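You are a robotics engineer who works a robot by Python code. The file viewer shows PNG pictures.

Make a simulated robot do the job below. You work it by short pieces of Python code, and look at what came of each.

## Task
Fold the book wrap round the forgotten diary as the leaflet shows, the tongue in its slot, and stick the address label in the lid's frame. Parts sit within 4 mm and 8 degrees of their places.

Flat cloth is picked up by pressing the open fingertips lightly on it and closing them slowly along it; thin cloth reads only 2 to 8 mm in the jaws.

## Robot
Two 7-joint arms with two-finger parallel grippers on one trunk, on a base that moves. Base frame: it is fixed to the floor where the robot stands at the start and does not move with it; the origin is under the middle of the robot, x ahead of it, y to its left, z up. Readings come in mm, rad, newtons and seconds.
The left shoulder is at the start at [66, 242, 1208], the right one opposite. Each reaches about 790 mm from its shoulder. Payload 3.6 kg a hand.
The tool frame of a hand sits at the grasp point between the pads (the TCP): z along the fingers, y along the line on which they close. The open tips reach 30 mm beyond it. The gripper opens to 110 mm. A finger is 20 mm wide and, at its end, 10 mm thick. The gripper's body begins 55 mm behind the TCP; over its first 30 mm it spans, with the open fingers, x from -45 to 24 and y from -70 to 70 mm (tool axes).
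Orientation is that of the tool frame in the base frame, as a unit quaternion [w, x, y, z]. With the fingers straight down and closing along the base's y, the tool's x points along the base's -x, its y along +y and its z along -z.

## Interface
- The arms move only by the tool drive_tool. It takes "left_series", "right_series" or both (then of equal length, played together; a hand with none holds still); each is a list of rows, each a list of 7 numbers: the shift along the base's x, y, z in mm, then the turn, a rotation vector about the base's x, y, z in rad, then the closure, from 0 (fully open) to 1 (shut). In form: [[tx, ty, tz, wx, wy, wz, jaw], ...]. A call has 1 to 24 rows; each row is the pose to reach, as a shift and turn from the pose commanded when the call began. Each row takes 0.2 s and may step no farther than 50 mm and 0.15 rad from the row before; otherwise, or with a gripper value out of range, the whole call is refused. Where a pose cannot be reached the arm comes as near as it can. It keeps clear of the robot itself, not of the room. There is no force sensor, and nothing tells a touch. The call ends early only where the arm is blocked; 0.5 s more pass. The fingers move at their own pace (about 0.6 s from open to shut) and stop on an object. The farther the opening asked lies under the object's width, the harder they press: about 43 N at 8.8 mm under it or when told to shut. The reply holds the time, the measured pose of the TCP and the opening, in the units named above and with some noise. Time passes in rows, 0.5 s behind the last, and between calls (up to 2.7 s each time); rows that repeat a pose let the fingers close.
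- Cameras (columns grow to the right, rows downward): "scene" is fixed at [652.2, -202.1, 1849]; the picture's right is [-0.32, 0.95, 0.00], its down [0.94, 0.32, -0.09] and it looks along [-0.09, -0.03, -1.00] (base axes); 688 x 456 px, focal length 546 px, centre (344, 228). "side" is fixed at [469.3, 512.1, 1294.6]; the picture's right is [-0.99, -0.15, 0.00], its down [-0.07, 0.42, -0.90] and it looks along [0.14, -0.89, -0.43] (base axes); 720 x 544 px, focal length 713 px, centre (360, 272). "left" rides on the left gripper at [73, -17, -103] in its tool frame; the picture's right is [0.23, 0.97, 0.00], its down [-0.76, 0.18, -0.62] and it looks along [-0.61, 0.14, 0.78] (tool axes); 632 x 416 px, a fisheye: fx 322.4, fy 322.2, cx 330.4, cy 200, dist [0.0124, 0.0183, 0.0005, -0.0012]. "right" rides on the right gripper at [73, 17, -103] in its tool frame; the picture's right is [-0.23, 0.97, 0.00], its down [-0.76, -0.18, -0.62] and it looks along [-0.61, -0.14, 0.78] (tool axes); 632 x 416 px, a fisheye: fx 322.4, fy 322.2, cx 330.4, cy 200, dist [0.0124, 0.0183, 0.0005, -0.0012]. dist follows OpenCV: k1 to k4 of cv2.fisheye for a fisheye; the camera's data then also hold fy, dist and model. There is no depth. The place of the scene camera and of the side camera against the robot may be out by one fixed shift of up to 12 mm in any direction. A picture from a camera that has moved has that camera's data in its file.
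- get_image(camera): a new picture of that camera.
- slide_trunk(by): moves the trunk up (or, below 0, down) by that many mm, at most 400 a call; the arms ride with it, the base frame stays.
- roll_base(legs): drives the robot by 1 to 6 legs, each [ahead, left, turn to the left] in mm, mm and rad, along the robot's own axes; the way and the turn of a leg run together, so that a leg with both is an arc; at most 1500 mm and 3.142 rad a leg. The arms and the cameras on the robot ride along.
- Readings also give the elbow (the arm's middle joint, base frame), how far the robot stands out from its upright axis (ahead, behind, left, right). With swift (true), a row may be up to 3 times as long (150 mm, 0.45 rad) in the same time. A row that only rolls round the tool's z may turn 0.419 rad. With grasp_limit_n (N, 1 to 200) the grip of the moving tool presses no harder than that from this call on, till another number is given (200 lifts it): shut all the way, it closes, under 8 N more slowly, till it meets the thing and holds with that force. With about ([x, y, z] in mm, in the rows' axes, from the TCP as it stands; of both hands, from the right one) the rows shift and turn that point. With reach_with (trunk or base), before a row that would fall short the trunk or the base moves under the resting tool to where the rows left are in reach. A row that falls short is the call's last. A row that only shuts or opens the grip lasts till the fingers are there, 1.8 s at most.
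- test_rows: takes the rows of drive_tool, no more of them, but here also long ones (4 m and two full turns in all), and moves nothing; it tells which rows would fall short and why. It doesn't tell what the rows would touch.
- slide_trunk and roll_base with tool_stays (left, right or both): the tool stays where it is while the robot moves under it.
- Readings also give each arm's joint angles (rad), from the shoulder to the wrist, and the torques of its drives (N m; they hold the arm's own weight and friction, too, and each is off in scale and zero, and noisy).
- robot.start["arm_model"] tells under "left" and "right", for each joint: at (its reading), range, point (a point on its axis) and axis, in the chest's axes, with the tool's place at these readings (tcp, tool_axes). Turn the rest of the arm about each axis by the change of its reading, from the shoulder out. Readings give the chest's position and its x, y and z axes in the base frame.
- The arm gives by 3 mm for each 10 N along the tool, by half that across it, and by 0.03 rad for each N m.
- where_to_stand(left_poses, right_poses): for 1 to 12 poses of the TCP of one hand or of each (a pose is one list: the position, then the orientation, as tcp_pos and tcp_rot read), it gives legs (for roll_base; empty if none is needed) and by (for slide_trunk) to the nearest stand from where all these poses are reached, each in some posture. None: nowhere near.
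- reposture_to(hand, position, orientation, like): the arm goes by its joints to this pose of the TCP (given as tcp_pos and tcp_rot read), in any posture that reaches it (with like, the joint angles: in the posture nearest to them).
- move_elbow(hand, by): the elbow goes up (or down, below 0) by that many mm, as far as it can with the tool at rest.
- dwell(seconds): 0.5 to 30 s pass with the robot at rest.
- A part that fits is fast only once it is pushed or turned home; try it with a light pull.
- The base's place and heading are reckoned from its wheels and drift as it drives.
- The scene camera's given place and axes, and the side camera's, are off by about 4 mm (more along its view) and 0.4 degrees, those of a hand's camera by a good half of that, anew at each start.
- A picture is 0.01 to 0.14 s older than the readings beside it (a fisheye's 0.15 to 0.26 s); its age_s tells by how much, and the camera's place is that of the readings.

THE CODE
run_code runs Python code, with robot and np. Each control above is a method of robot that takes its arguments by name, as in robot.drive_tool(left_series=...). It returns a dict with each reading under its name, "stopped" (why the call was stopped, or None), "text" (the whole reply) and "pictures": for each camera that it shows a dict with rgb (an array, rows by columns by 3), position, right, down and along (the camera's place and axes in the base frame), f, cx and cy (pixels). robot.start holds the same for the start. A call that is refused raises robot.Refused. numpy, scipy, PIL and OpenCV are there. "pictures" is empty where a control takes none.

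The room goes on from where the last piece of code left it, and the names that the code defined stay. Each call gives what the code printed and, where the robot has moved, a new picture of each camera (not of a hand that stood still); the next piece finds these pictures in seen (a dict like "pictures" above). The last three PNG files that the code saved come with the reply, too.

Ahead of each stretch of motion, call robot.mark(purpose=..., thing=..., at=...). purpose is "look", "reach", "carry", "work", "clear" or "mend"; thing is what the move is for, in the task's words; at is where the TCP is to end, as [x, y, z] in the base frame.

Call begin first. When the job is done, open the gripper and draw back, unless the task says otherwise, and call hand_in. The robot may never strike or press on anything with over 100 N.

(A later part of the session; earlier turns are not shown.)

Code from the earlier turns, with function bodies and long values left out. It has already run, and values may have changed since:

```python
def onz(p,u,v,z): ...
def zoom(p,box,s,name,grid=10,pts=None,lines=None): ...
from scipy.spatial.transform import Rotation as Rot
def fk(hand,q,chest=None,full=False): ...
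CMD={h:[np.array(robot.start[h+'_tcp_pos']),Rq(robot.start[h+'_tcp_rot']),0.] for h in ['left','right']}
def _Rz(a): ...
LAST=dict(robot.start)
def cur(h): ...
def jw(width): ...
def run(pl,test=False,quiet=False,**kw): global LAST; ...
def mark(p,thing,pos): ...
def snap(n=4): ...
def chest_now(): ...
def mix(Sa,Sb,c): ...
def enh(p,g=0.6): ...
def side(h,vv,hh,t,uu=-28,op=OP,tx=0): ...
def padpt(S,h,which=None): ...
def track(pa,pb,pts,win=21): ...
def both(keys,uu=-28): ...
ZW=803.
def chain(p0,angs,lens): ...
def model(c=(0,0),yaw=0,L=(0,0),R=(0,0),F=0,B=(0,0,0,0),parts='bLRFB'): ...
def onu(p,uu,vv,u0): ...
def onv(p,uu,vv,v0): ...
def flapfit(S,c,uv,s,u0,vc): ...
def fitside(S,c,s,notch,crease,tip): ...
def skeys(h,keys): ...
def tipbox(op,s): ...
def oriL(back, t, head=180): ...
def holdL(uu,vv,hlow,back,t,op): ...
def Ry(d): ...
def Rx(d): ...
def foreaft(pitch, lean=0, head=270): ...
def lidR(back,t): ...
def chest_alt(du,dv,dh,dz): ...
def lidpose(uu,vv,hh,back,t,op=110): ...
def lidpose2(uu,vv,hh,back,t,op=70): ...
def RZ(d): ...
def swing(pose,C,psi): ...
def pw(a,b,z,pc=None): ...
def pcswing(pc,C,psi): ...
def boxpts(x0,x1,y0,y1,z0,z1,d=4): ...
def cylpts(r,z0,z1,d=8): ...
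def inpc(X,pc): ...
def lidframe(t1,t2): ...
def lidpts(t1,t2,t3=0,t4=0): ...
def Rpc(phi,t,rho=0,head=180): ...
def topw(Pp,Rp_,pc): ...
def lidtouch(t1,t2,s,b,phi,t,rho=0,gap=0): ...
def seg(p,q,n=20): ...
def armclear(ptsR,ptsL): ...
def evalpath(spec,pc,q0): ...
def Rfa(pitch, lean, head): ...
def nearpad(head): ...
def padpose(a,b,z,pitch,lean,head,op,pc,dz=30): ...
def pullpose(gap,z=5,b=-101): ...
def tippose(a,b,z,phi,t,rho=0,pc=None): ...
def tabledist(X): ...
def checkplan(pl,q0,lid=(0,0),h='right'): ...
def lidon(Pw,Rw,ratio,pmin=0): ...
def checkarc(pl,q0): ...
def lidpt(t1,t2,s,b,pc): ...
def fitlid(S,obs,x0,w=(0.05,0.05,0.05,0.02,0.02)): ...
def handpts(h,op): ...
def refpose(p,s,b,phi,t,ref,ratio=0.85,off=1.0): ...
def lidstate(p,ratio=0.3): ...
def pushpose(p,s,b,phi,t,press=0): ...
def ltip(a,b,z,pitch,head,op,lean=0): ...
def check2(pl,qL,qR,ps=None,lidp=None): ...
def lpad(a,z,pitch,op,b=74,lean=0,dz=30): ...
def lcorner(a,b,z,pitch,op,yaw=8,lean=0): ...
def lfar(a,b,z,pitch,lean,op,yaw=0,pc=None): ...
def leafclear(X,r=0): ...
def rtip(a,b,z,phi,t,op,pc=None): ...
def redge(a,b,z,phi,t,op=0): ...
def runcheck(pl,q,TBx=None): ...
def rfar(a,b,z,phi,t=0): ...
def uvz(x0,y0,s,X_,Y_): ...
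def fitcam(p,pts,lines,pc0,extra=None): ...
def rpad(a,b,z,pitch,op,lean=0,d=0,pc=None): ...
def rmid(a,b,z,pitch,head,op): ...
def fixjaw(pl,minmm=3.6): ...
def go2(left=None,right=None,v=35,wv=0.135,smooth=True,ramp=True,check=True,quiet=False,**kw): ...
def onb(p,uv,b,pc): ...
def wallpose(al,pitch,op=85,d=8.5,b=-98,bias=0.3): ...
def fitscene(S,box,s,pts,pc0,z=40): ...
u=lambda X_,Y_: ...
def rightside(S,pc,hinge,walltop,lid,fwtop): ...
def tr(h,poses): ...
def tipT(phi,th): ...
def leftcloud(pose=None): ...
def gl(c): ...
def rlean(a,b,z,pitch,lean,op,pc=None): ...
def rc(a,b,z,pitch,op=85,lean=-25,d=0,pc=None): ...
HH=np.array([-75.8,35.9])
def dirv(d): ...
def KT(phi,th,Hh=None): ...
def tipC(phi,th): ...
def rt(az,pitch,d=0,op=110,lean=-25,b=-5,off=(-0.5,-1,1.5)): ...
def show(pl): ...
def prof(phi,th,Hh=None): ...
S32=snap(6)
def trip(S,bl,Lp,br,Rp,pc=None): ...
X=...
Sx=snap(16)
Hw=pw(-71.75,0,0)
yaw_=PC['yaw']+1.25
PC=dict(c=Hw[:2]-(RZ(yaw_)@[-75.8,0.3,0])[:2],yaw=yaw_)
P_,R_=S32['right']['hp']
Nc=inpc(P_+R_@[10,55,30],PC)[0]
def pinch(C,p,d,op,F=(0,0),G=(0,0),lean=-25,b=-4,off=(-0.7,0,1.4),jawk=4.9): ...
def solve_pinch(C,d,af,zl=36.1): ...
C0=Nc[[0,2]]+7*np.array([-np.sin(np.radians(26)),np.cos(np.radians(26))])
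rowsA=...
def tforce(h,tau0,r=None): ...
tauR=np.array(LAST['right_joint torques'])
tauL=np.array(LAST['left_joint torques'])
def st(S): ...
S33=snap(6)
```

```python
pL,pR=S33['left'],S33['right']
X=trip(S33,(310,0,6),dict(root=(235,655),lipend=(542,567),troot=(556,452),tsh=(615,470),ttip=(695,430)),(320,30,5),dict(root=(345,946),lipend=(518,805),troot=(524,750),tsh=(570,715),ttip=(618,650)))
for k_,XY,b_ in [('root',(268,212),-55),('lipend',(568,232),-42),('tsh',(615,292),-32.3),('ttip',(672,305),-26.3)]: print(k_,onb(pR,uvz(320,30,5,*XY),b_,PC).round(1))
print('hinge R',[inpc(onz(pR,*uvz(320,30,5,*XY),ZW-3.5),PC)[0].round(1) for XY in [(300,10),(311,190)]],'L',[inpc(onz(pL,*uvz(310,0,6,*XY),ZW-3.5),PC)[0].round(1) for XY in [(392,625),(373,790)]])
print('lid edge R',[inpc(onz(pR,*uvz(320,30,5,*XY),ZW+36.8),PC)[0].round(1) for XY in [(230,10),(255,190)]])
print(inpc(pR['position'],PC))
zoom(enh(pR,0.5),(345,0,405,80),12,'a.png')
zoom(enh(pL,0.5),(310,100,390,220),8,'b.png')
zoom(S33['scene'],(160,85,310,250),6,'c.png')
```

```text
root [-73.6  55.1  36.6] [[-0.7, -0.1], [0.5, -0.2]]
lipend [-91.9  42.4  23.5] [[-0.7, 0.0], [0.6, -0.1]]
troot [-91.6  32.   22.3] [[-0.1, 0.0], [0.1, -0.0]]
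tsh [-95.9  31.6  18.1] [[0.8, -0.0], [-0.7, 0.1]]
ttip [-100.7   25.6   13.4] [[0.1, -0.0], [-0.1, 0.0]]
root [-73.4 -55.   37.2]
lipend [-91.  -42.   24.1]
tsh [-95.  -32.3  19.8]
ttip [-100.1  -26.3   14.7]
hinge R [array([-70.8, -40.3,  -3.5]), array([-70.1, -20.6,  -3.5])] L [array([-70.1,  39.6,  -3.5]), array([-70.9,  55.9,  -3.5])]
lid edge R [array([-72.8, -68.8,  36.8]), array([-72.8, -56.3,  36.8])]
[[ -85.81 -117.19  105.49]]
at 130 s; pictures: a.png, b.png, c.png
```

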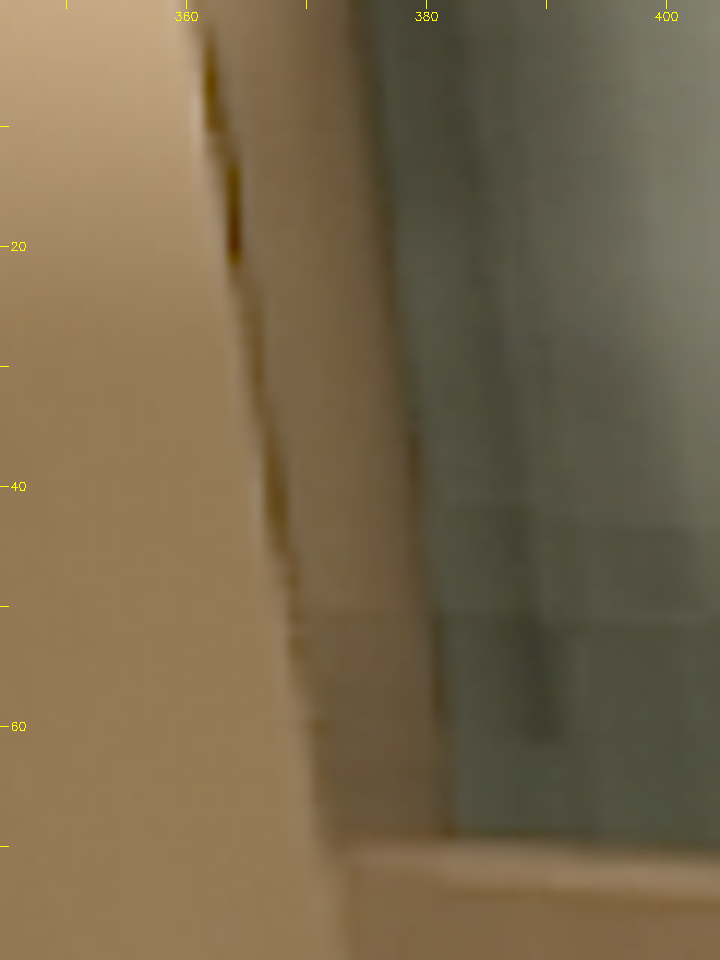

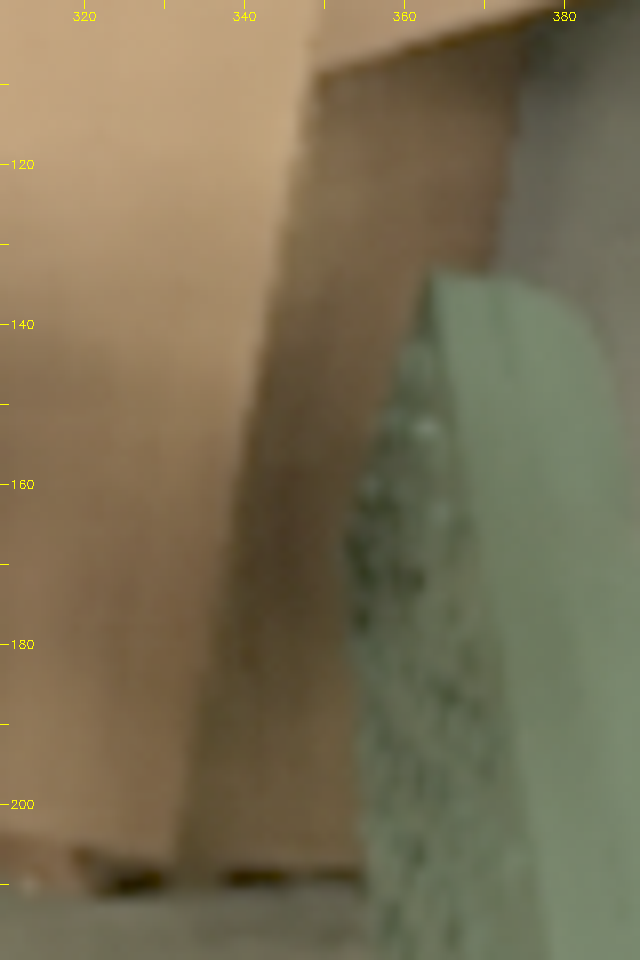

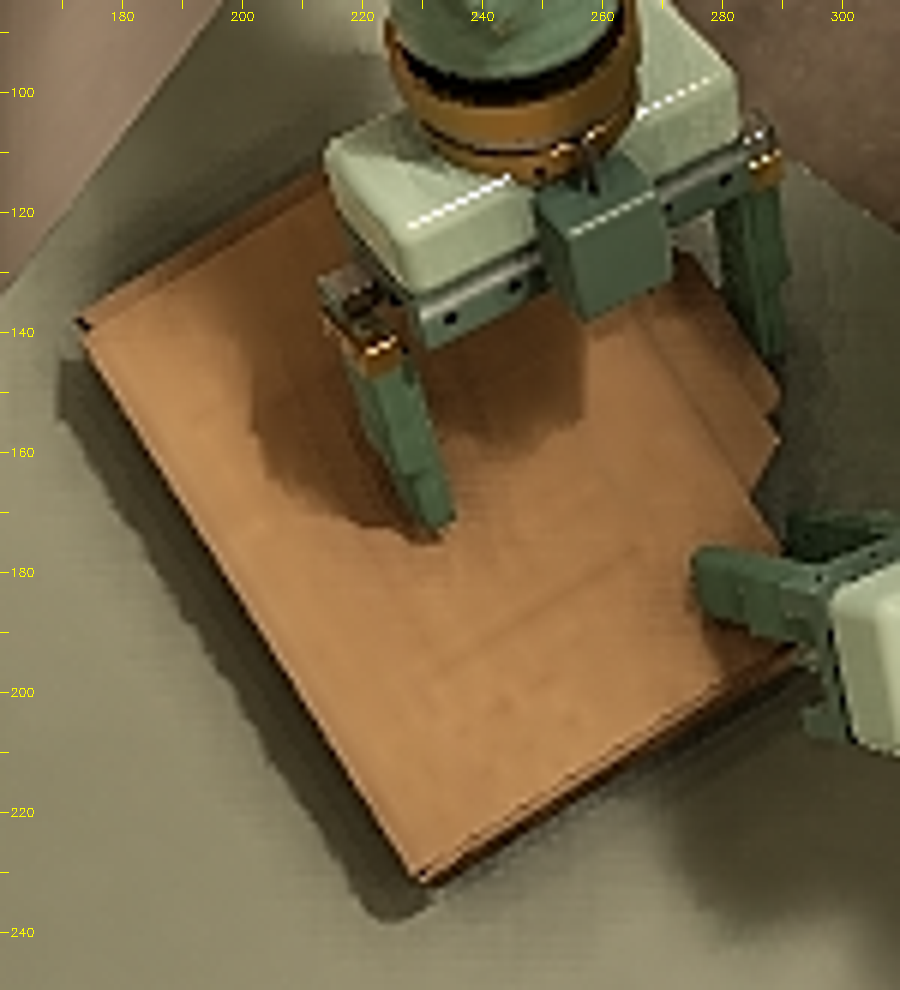

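```python
def shiftPC(da,db=0,dyaw=0,about=(-75.8,0)):
    global PC
    Hw=pw(about[0]+da,about[1]+db,0); y_=PC['yaw']+dyaw; PC=dict(c=Hw[:2]-(RZ(y_)@[about[0],about[1],0])[:2],yaw=y_)
shiftPC(2.1)
def lmod(dpos=(0,0,0),op=None,dpitch=0,base=None):
    P_,R_,j=base or (*cur('left'),CMD['left'][2]); o0=110*(1-j); o1=o0 if op is None else op
    f_=P_+R_@[-10,-o0/2,30]+RZ(PC['yaw'])@np.array(dpos,float); R2=RZ(PC['yaw'])@Ry(-dpitch)@RZ(-PC['yaw'])@R_
    return (f_-R2@[-10,-o1/2,30],R2,jw(o1))
P_,R_=S33['right']['hp']; Fc=inpc(P_+R_@[10,-55,30],PC)[0]; print(Fc.round(1))
def pin(C,F,G,opcmd=None,d=7):
    p_,op=solve_pinch(np.array(C),d,Fc[0],Fc[2]); r=pinch(C,p_,d,op,F=F,G=G,b=-3,off=(-1.2,0.2,1.7))
    print('pitch %.1f op %.1f cmd %.1f'%(p_,op,110*(1-r[2]))); return (r[0],r[1],r[2] if opcmd is None else jw(opcmd))
C0=HH+[-26.7,-21.9]
r0=pin(C0,(6,3),(0,30),110)
print('check vs current',(r0[0]-cur('right')[0]).round(1),np.degrees(Rot.from_matrix(r0[1]@cur('right')[1].T).as_rotvec()).round(1))
rowsB=[pin(C0+[0.1,0],(6,3),(0,33),110),pin(C0+[0.5,-0.2],(14,8),(9,35),106.7),pin(C0+[2.0,0.3],(21,14),(16,36),103.4),pin(HH+[-19.8,-18.4],(12,7),(7,32),100.1)]
rowsB.append(rowsB[-1])
Lr=[lmod((0.2,-0.4,-3),22.7)]*5
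show(dict(right=rowsB))
tauR1=np.array(LAST['right_joint torques'])
mark('work','tongue of the book wrap',rowsB[-1][0]); run(dict(right=rowsB,left=Lr))
print('dF on right',tforce('right',tauR).round(1),'left',tforce('left',tauL).round(1))
S34=snap(6); st(S34)
zoom(enh(S34['right'],0.6),(320,30,520,230),5,'a.png')
zoom(enh(S34['left'],0.7),(310,0,470,160),6,'b.png')
zoom(mix(S33,S34,'left'),(130,0,460,250),3,'c.png')
```

```text
[ 5.7 -2.4 37. ]
pitch 15.6 op 110.4 cmd 108.9
check vs current [ 0.9 -0.5  0.7] [ 0.   0.1 -0. ]
pitch 15.7 op 110.3 cmd 108.7
pitch 15.8 op 110.0 cmd 106.5
pitch 15.8 op 108.4 cmd 103.4
pitch 14.8 op 102.9 cmd 100.0
op 110 corner [-99.8  -1.5   0.1] pitch 12.3 D 31.1 far [ 7.7 -1.6 23.6] low -1.9 body 68 L 49
op 107 corner [-98.4  -1.6   1.3] pitch 12.2 D 29.4 far [ 5.9 -1.8 23.8] low -0.7 body 68 L 49
op 103 corner [-96.4  -1.8   3.5] pitch 11.9 D 26.8 far [ 4.8 -2.1 24.8] low 1.5 body 70 L 49
op 100 corner [-92.   -1.7   4.9] pitch 11.7 D 22.1 far [ 6.  -1.9 25.1] low 3.0 body 72 L 48
op 100 corner [-92.   -1.7   4.9] pitch 11.7 D 22.1 far [ 6.  -1.9 25.1] low 3.0 body 72 L 48
NOTE ["left joints allow a turn about the tool's z of: [2.967, -4.363]", "right joints allow a turn about the tool's z of: [3.142, -2.967]"]
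t 131.4 stopped None base [138.6, -77.2, -0.498] chest [177.6, -97.0, 1211.4] out [530.0, 301.0, 403.0, 530.0]
left tcp [-142.85  111.64  858.3 ] meas-cmd [-1.71  2.02 13.11] rot(mrad) [-31.46 -36.98   2.42] w 23.8 elbow [-215.  533. 1017.]
    q [0.97, 0.419, -1.429, 1.766, -2.719, 0.833, -0.74] tau [5.85, 1.45, 1.26, -0.35, 0.51, 1.47, 0.15]
right tcp [-149.64   10.2   858.3 ] meas-cmd [-0.72 -1.2   9.53] rot(mrad) [-10.2  -48.95  -0.66] w 101.6 elbow [-428. -241. 1072.]
    q [1.004, 0.862, -1.319, 1.932, 1.286, -1.122, -0.077] tau [7.27, 1.36, 1.34, -0.34, 1.42, 0.19, 0.43]
dF on right [ 2.8 -8.3 25.2] left [-1.9  0.4  4.7]
R near [-91.   -2.2  11.8] far [ 7.4 -2.6 37.3] pitch 14.5 op 101.6
L far [-54.3  79.9  37.6] near [-73.9  80.1  24.1]
at 131 s; pictures: scene, right, left, side, a.png, b.png, c.png
```

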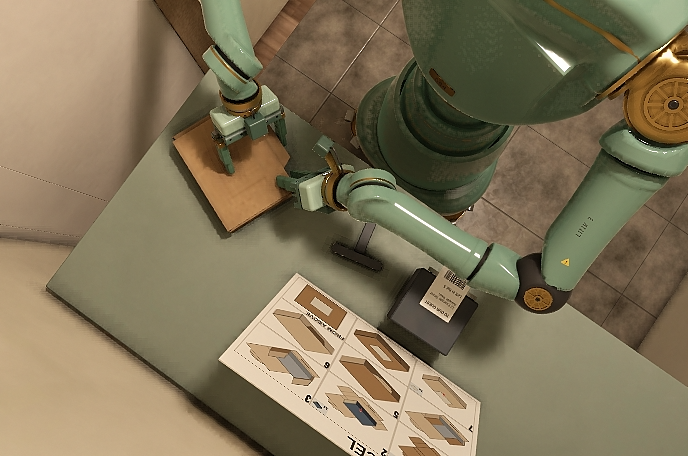

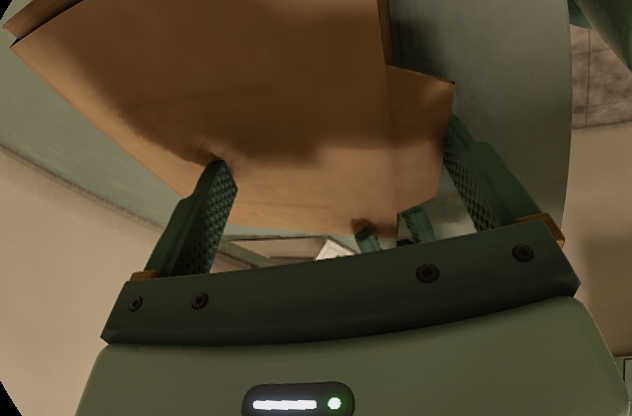

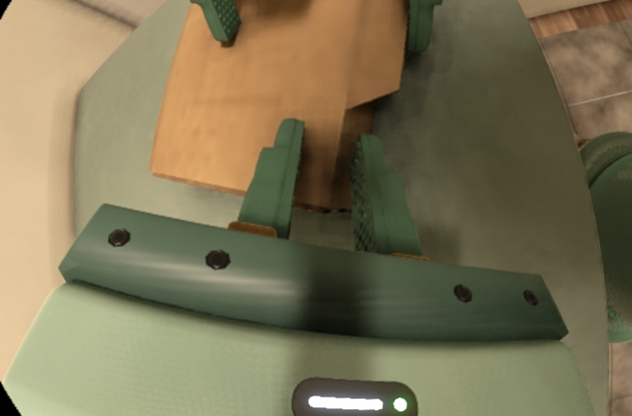

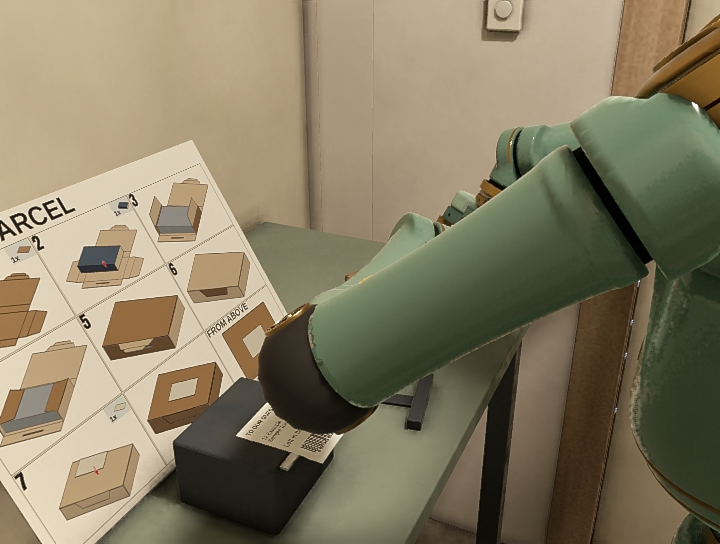

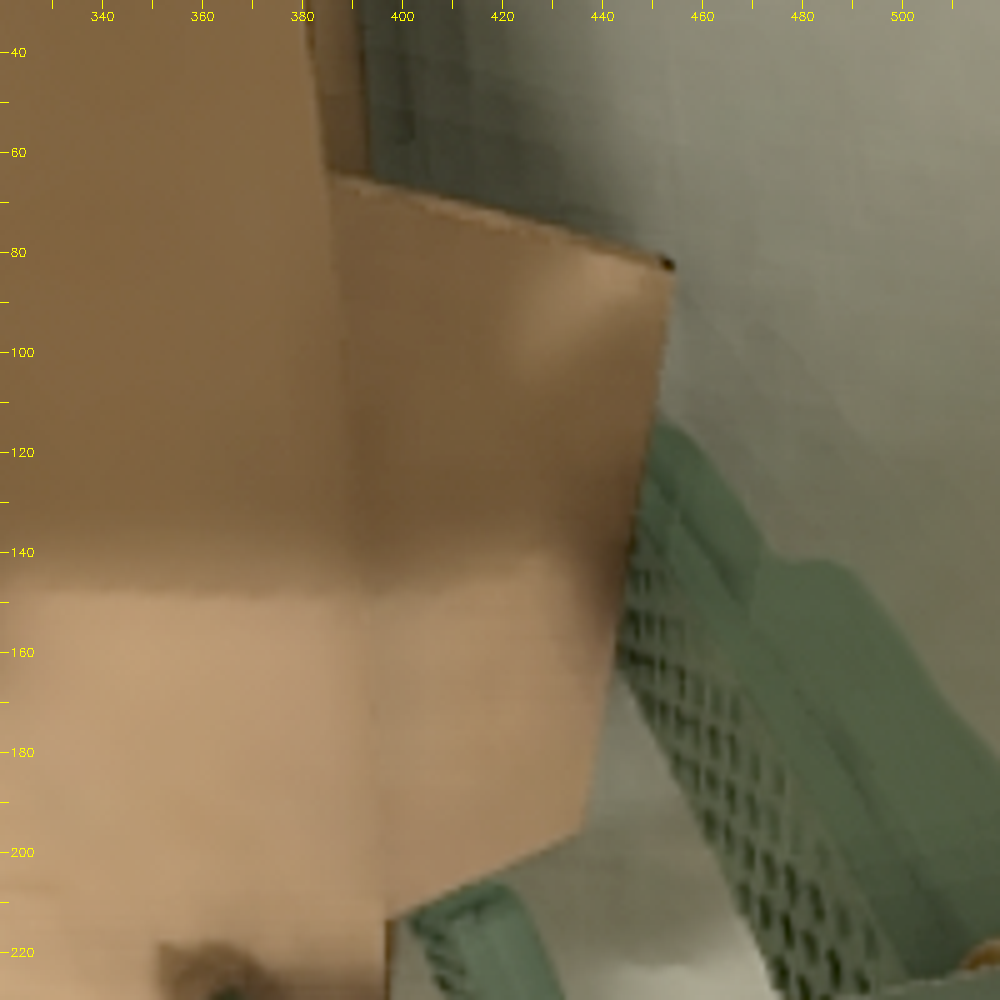

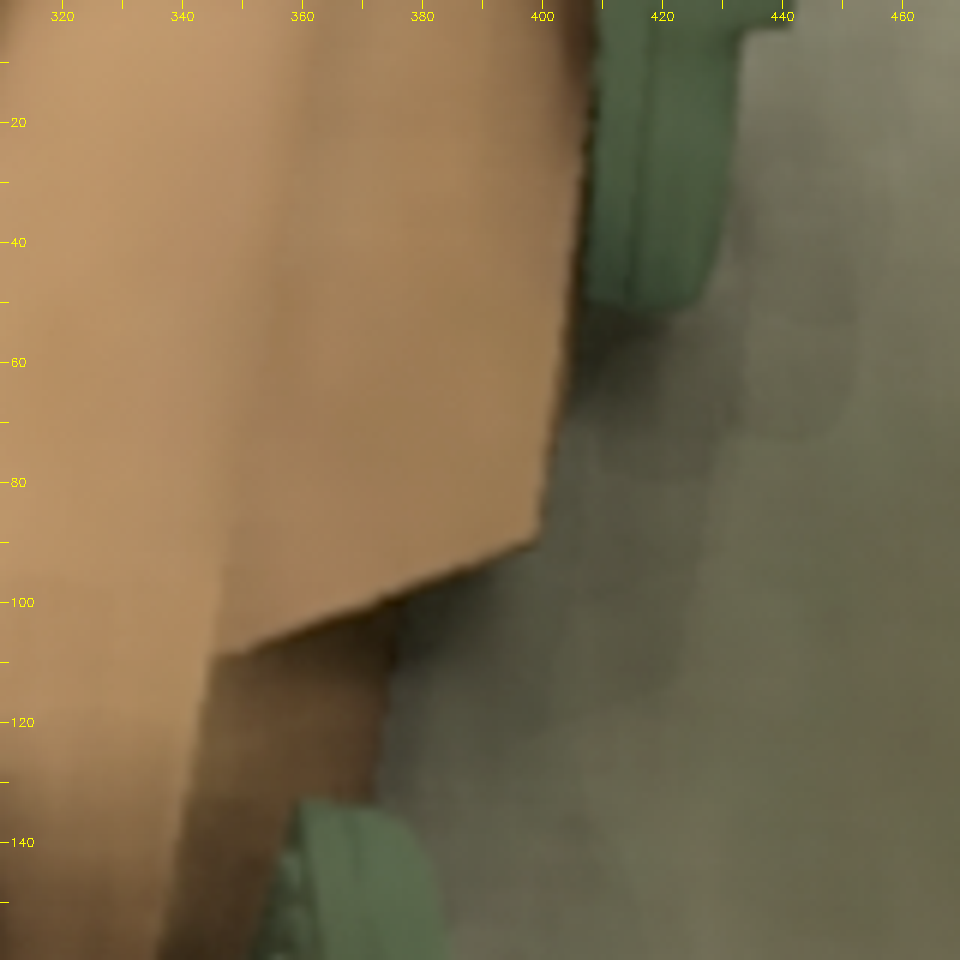

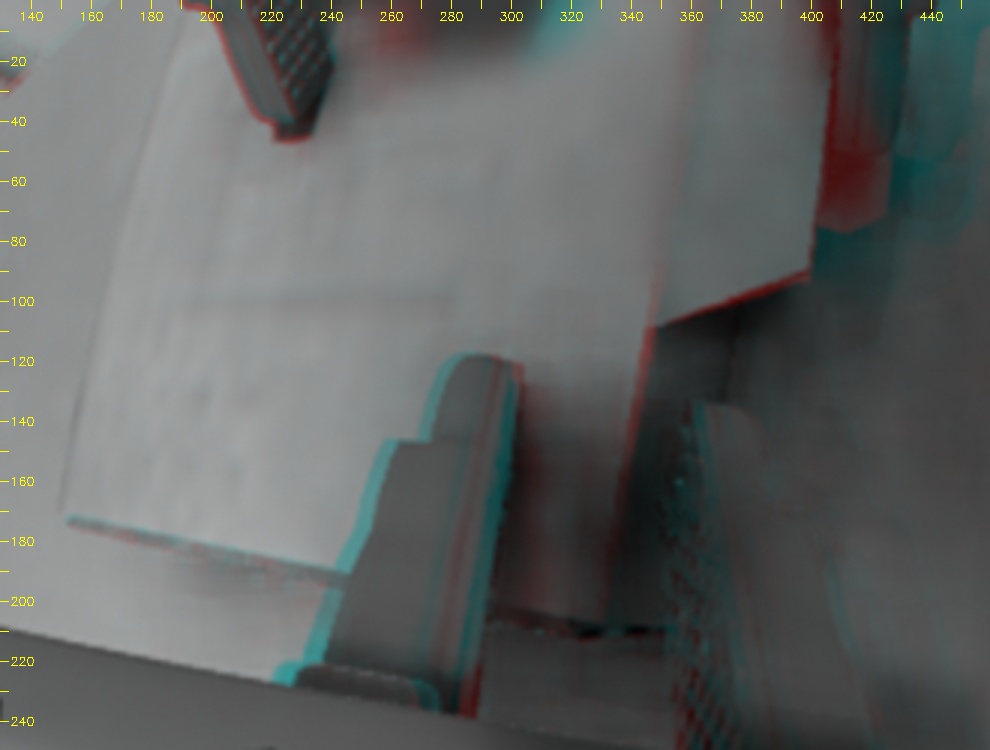

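```python
pL,pR=S34['left'],S34['right']
X=trip(S34,(310,0,6),dict(root=(212,657),lipend=(538,542)),(320,30,5),dict(root=(387,920),lipend=(581,832)))
for k_,XY,b_ in [('root',(330,180),-55),('lipend',(675,272),-42)]: print(k_,onb(pR,uvz(320,30,5,*XY),b_,PC).round(1))
OF=(-1.0,0,1.0)
rows=[pinch((-96.5,18.5),15,7,103.5,G=(0,8),jawk=0,b=-3,off=(-1.2,0.2,1.7)),
      rt((-103,19),19,7,op=103.5,b=-3,off=OF),rt((-108,18),25,7,op=95,b=-3,off=OF),rt((-110,16),31,7,op=83,b=-3,off=OF),rt((-110,15),37,7,op=72,b=-3,off=OF)]
pl=dict(right=rows); show(pl)
if run(pl,test=True):
    mark('work','tongue of the book wrap',rows[-1][0]); run(pl)
    S35=snap(6); st(S35)
    zoom(enh(S35['right'],0.6),(280,20,480,220),5,'a.png')
    zoom(enh(S35['left'],0.7),(310,0,470,160),6,'b.png')
    zoom(mix(S34,S35,'left'),(130,0,460,250),3,'c.png')
```

```text
root [-73.7  54.7  36.9] [[0.0, 0.0], [-0.0, 0.0]]
lipend [-95.2  42.1  30.5] [[-1.0, 0.0], [0.8, -0.2]]
root [-73.6 -55.   37.7]
lipend [-94.7 -42.   31.3]
op 104 corner [-93.8  -2.8   8.5] pitch 14.2 D 24.2 far [ 6.5 -2.8 33.9] low 6.2 body 74 L 49
op 104 corner [-99.5  -3.   10.7] pitch 19.0 D 30.6 far [-1.6 -3.  44.4] low 7.6 body 73 L 50
op 95 corner [-103.7   -3.    10. ] pitch 25.0 D 36.3 far [-17.6  -3.   50.2] low 6.0 body 67 L 52
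op 83 corner [-105.    -3.     8.4] pitch 31.0 D 39.2 far [-33.9  -3.   51.1] low 3.5 body 59 L 53
op 72 corner [-104.4   -3.     7.9] pitch 37.0 D 39.7 far [-46.9  -3.   51.2] low 2.1 body 53 L 51
test 5 rows: every row is in reach
NOTE ["right joints allow a turn about the tool's z of: [4.014, -4.189]"]
t 133.4 stopped None base [138.5, -77.2, -0.498] chest [179.1, -96.5, 1211.2] out [487.0, 301.0, 403.0, 540.0]
left tcp [-142.5   111.85  857.7 ] meas-cmd [-1.35  2.23 12.51] rot(mrad) [-31.46 -36.98   2.42] w 23.9 elbow [-215.  533. 1017.]
    q [0.97, 0.419, -1.429, 1.768, -2.721, 0.834, -0.738] tau [6.23, 2.2, 1.29, -0.6, 0.51, 1.54, 0.12]
right tcp [-191.22   28.31  857.9 ] meas-cmd [0.14 1.34 0.29] rot(mrad) [3.69 3.27 0.01] w 72.2 elbow [-478. -245. 1041.]
    q [0.735, 0.918, -1.3, 2.213, 0.522, -1.143, 0.225] tau [12.54, 3.19, 7.35, 3.26, -0.63, 0.24, 0.02]
R near [-104.3   -1.8    7.9] far [-46.5  -1.8  51.1] pitch 36.7 op 72.2
L far [-52.9  80.2  36.9] near [-72.6  80.4  23.3]
at 133 s; pictures: scene, right, side, a.png, b.png, c.png
```

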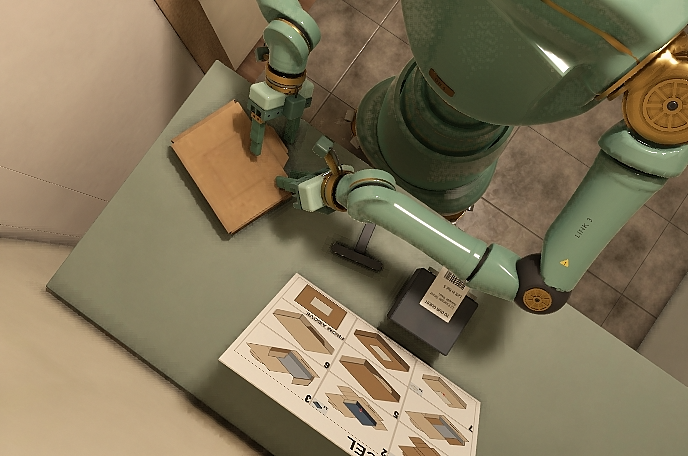

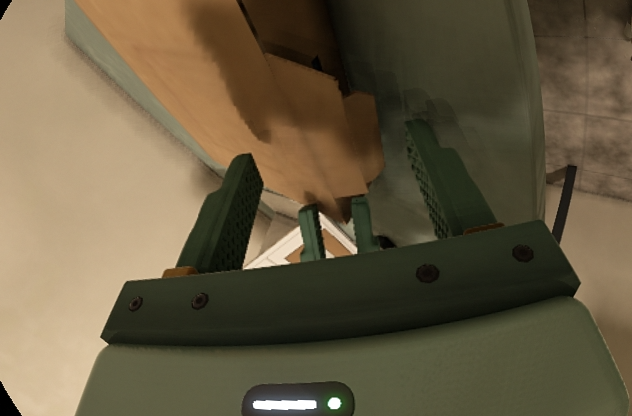

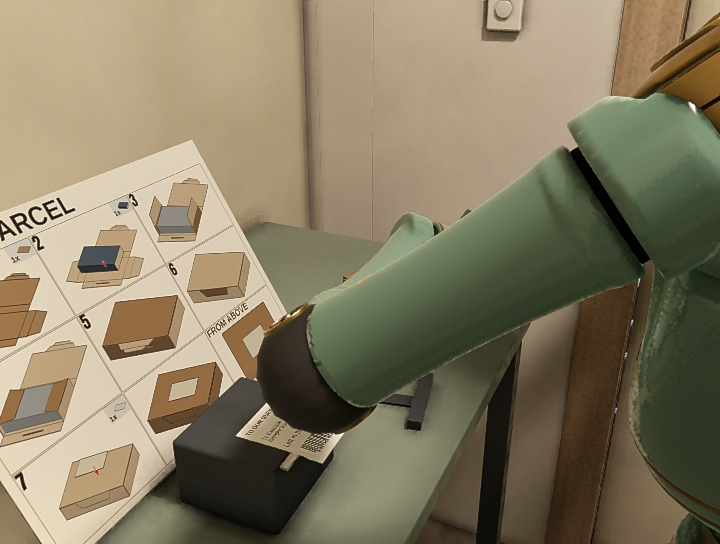

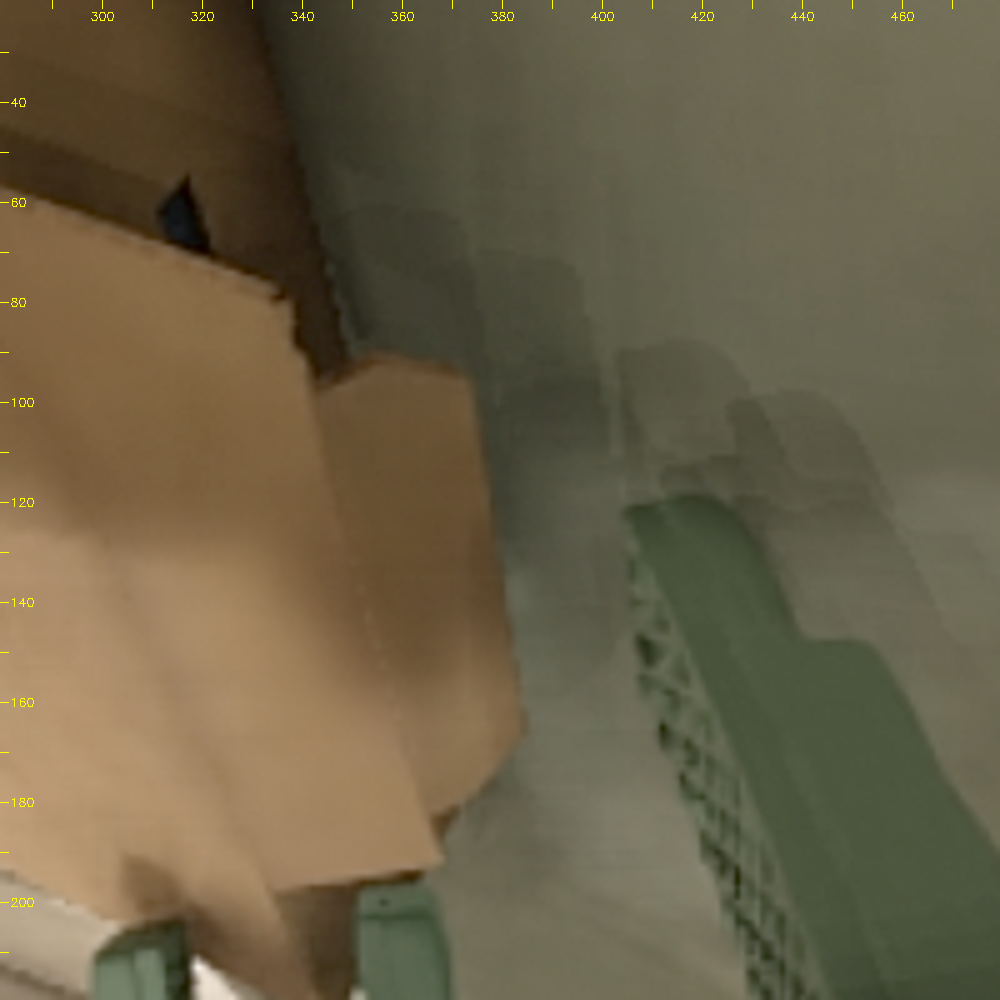

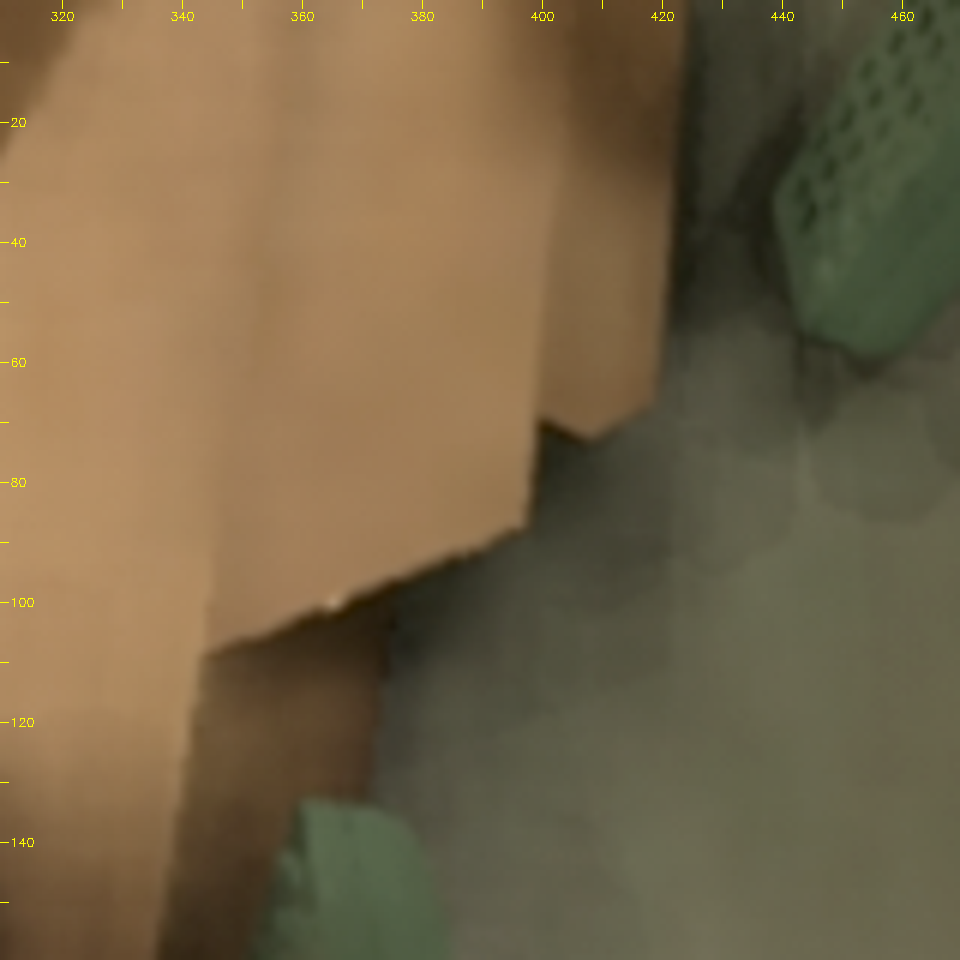

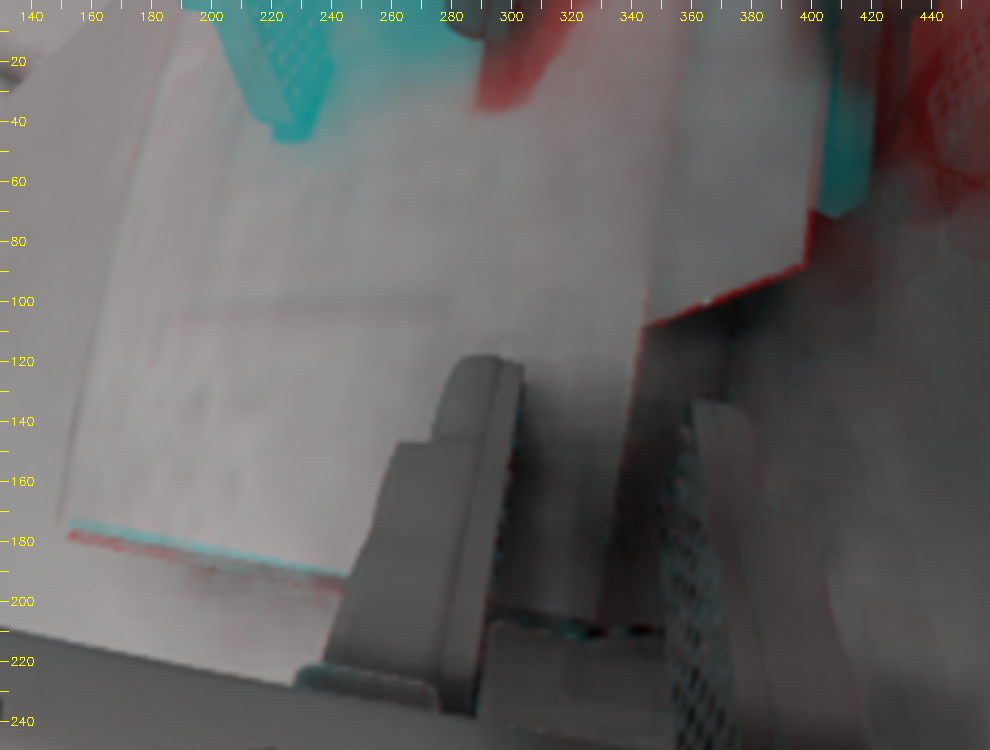

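```python
pL,pR=S35['left'],S35['right']
X=trip(S35,(310,0,6),dict(root=(202,657),lipend=(527,525),troot=(540,418),ttip=(655,400)),(280,20,5),dict(root=(275,890),lipend=(443,862),troot=(430,820),ttip=(525,728)))
for k_,XY,b_ in [('lipend',(290,305),-42),('troot',(317,390),-32.3),('tsh',(378,362),-32.3),('ttip',(470,378),-26.3),('slot up',(157,210),-34),('slot low',(188,175),-34)]: print(k_,onb(pR,uvz(280,20,5,*XY),b_,PC).round(1))
print('hinge R',[inpc(onz(pR,*uvz(280,20,5,*XY),ZW-3.5),PC)[0].round(1) for XY in [(258,5),(305,180),(345,330)]],'L',[inpc(onz(pL,*uvz(310,0,6,*XY),ZW-3.5),PC)[0].round(1) for XY in [(388,625),(368,790)]])
print(inpc(pR['position'],PC))
zoom(enh(pR,0.5),(225,0,385,110),7,'a.png')
zoom(S35['scene'],(155,85,310,250),6,'b.png')
zoom(enh(pL,0.5),(310,100,390,220),8,'c.png')
```

```text
root [-71.4  55.   35.7] [[0.2, 0.1], [-0.2, -0.0]]
lipend [-92.9  40.8  29.3] [[-0.4, -0.1], [0.4, 0.0]]
troot [-92.5  31.7  29.1] [[-0.8, -0.3], [0.7, 0.1]]
ttip [-98.7  24.9  18.5] [[-0.6, -0.2], [0.6, 0.1]]
lipend [-91.1 -42.   29.9]
troot [-90.7 -32.3  28.8]
tsh [-93.5 -32.3  24.7]
ttip [-97.3 -26.3  18.8]
slot up [-69.1 -34.   16.8]
slot low [-69.2 -34.   12.2]
hinge R [array([-68.1, -40.6,  -3.5]), array([-68.5, -20.7,  -3.5]), array([-69.2,  -0.7,  -3.5])] L [array([-70.1,  39.2,  -3.5]), array([-70.8,  55.6,  -3.5])]
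[[-143.83 -116.2    92.17]]
at 133 s; pictures: a.png, b.png, c.png
```

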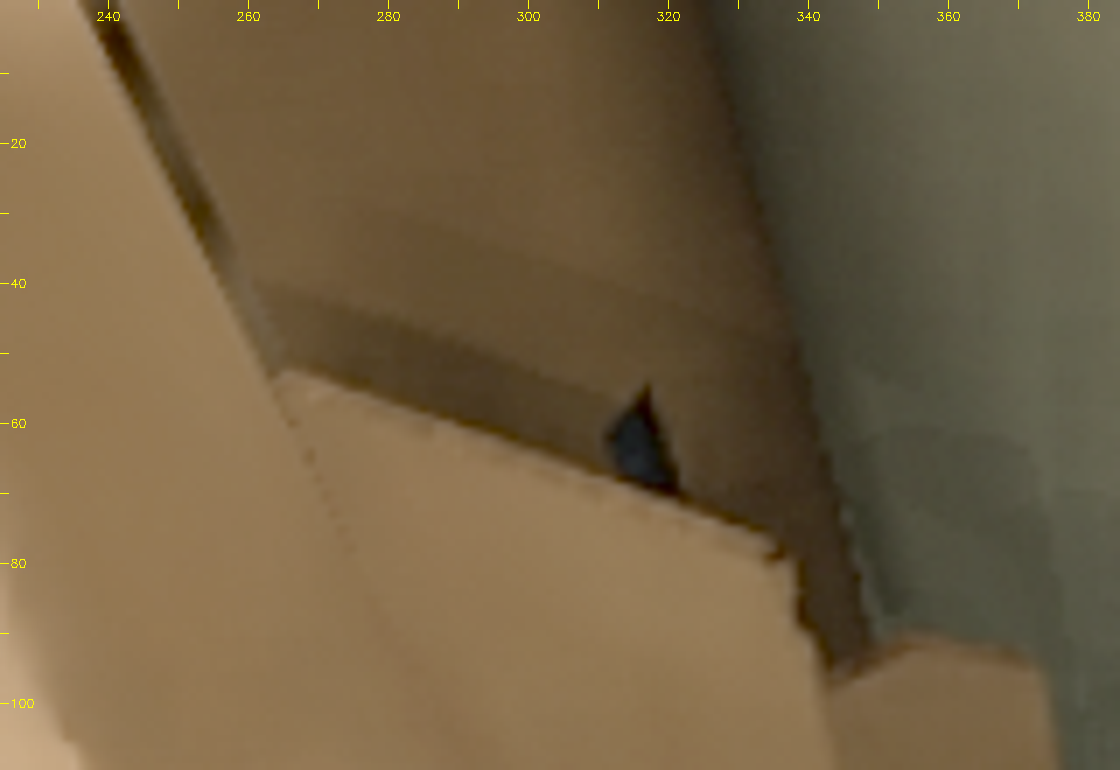

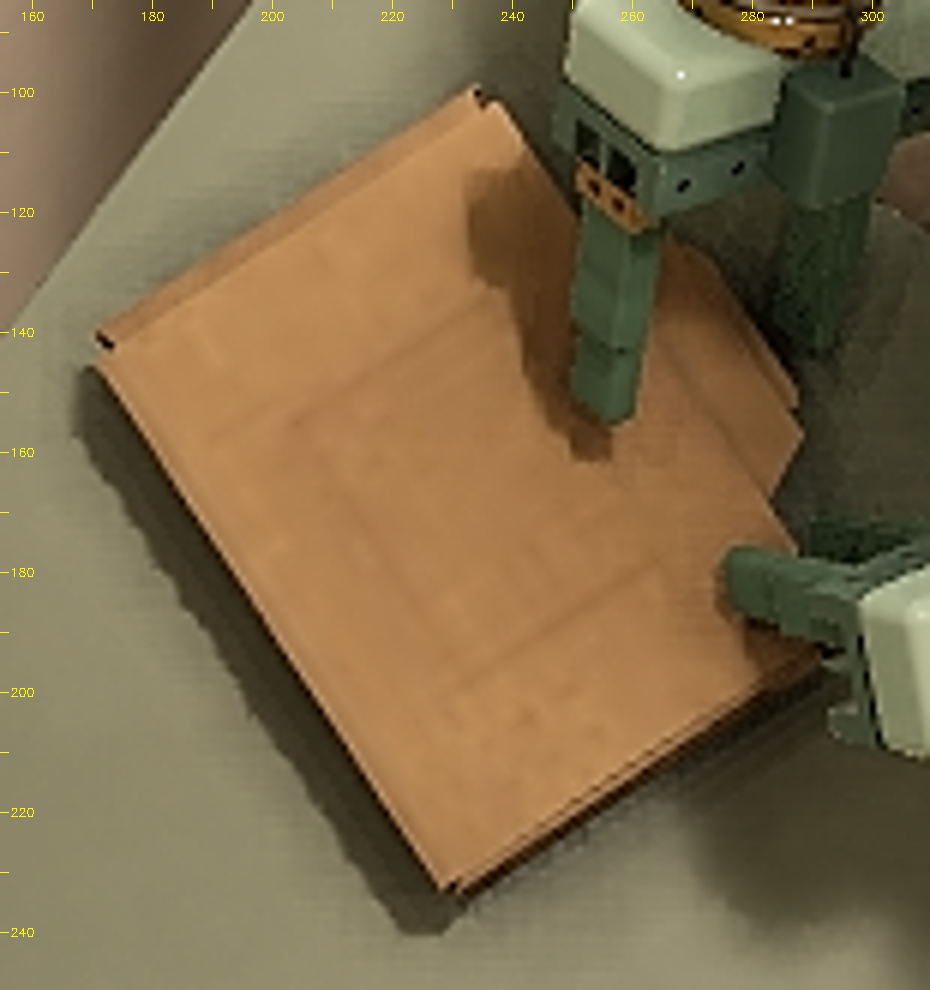

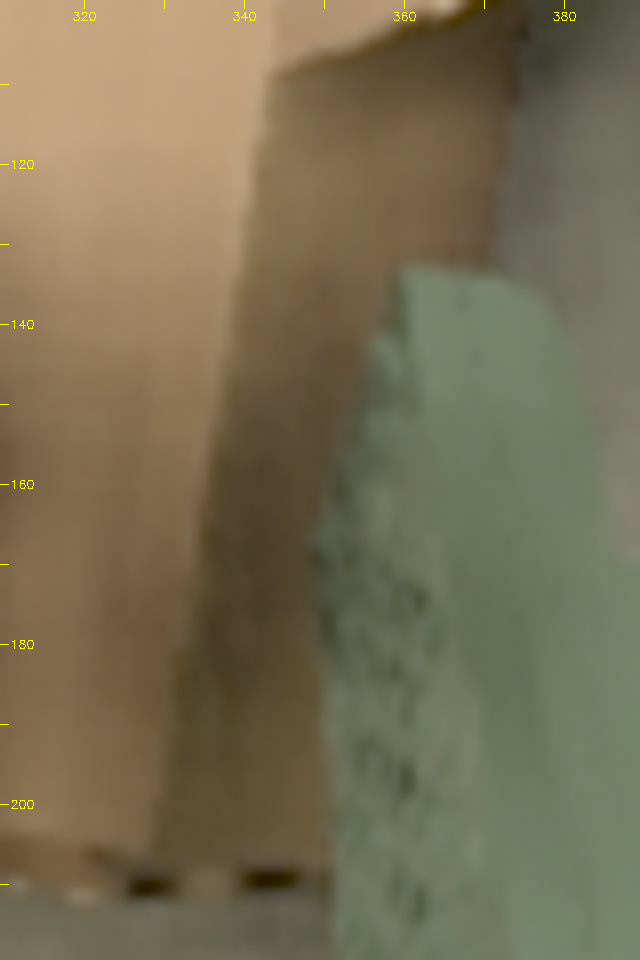

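```python
shiftPC(5.3,-0.4,1.35); HH=np.array([-75.8,35.6])
for k_ in X: print(k_,inpc(X[k_],PC)[0].round(1))
OF=(-0.7,0.5,-0.8)
def rs(phi,th,p_,d=9,back=0,op=72,b=6,off=None,Hh=None):
    K,T=KT(phi,th,Hh); C=T+0.9*dirv(phi+th-90)-back*np.array([np.cos(np.radians(p_)),np.sin(np.radians(p_))])
    return rt(C,p_,d,op=op,b=b,off=off or OF)
rows=[rs(17,42,33,back=5,b=3,off=(0,0.5,0)),rs(17,42,29,back=0.5,off=(0,0.5,0)),rs(20,66,29),rs(18,88,33),rs(13,105,41),rs(8,120,49)]
Lr=[lmod((-1.9,0,0),17.7)]*len(rows)
pl=dict(right=rows,left=Lr); TL=leftcloud(Lr[0]); show(pl)
if run(pl,test=True):
    mark('work','tongue of the book wrap',rows[-1][0]); run(pl)
    S36=snap(6); st(S36)
    zoom(enh(S36['right'],0.55),(260,0,480,220),5,'a.png')
    zoom(enh(S36['left'],0.7),(310,0,470,160),6,'b.png')
    zoom(mix(S35,S36,'left'),(130,0,460,250),3,'c.png')
```

```text
root [-75.4  55.4  35.7]
lipend [-97.2  41.8  29.3]
troot [-97.1  32.6  29.1]
ttip [-103.4   25.9   18.5]
op 72 corner [-103.     2.5    8.3] pitch 33.0 D 37.7 far [-42.7   2.5  47.5] low 3.1 body 53 L 47
op 72 corner [-99.9   5.5  10.4] pitch 29.0 D 33.2 far [-36.9   5.5  45.4] low 5.8 body 58 L 43
op 72 corner [-93.1   5.5   8.3] pitch 29.0 D 28.4 far [-30.1   5.5  43.2] low 3.7 body 55 L 42
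op 72 corner [-88.6   5.5   9.5] pitch 33.0 D 24.9 far [-28.2   5.5  48.7] low 4.3 body 52 L 41
op 72 corner [-85.6   5.5  13. ] pitch 41.0 D 22.2 far [-31.2   5.5  60.2] low 6.7 body 46 L 41
op 72 corner [-83.1   5.5  16.8] pitch 49.0 D 19.0 far [-35.9   5.5  71.2] low 9.7 body 39 L 41
test 6 rows: every row is in reach
NOTE ["left joints allow a turn about the tool's z of: [2.967, -4.363]", "right joints allow a turn about the tool's z of: [3.84, -4.189]"]
t 135.0 stopped None base [138.5, -77.3, -0.498] chest [177.7, -98.3, 1210.1] out [489.0, 301.0, 402.0, 535.0]
left tcp [-142.83  110.18  859.3 ] meas-cmd [-1.86  0.73 12.79] rot(mrad) [-26.16 -36.2    6.72] w 19.1 elbow [-214.  534. 1014.]
    q [0.976, 0.415, -1.429, 1.777, -2.733, 0.853, -0.731] tau [6.65, 2.1, 2.2, -0.71, 0.19, 1.27, 0.14]
right tcp [-172.74   29.31  867.4 ] meas-cmd [ 0.29  1.12 -0.22] rot(mrad) [-2.61  2.4   2.33] w 72.1 elbow [-483. -239. 1028.]
    q [0.686, 0.892, -1.299, 2.196, 0.232, -1.11, 0.243] tau [12.86, 4.1, 9.59, 3.99, -1.57, 0.13, 0.05]
R near [-83.4   6.   16.3] far [-36.    6.2  70.6] pitch 48.9 op 72.1
L far [-59.   79.   37.5] near [-74.7  79.5  26.7]
at 135 s; pictures: scene, right, left, side, a.png, b.png, c.png
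```

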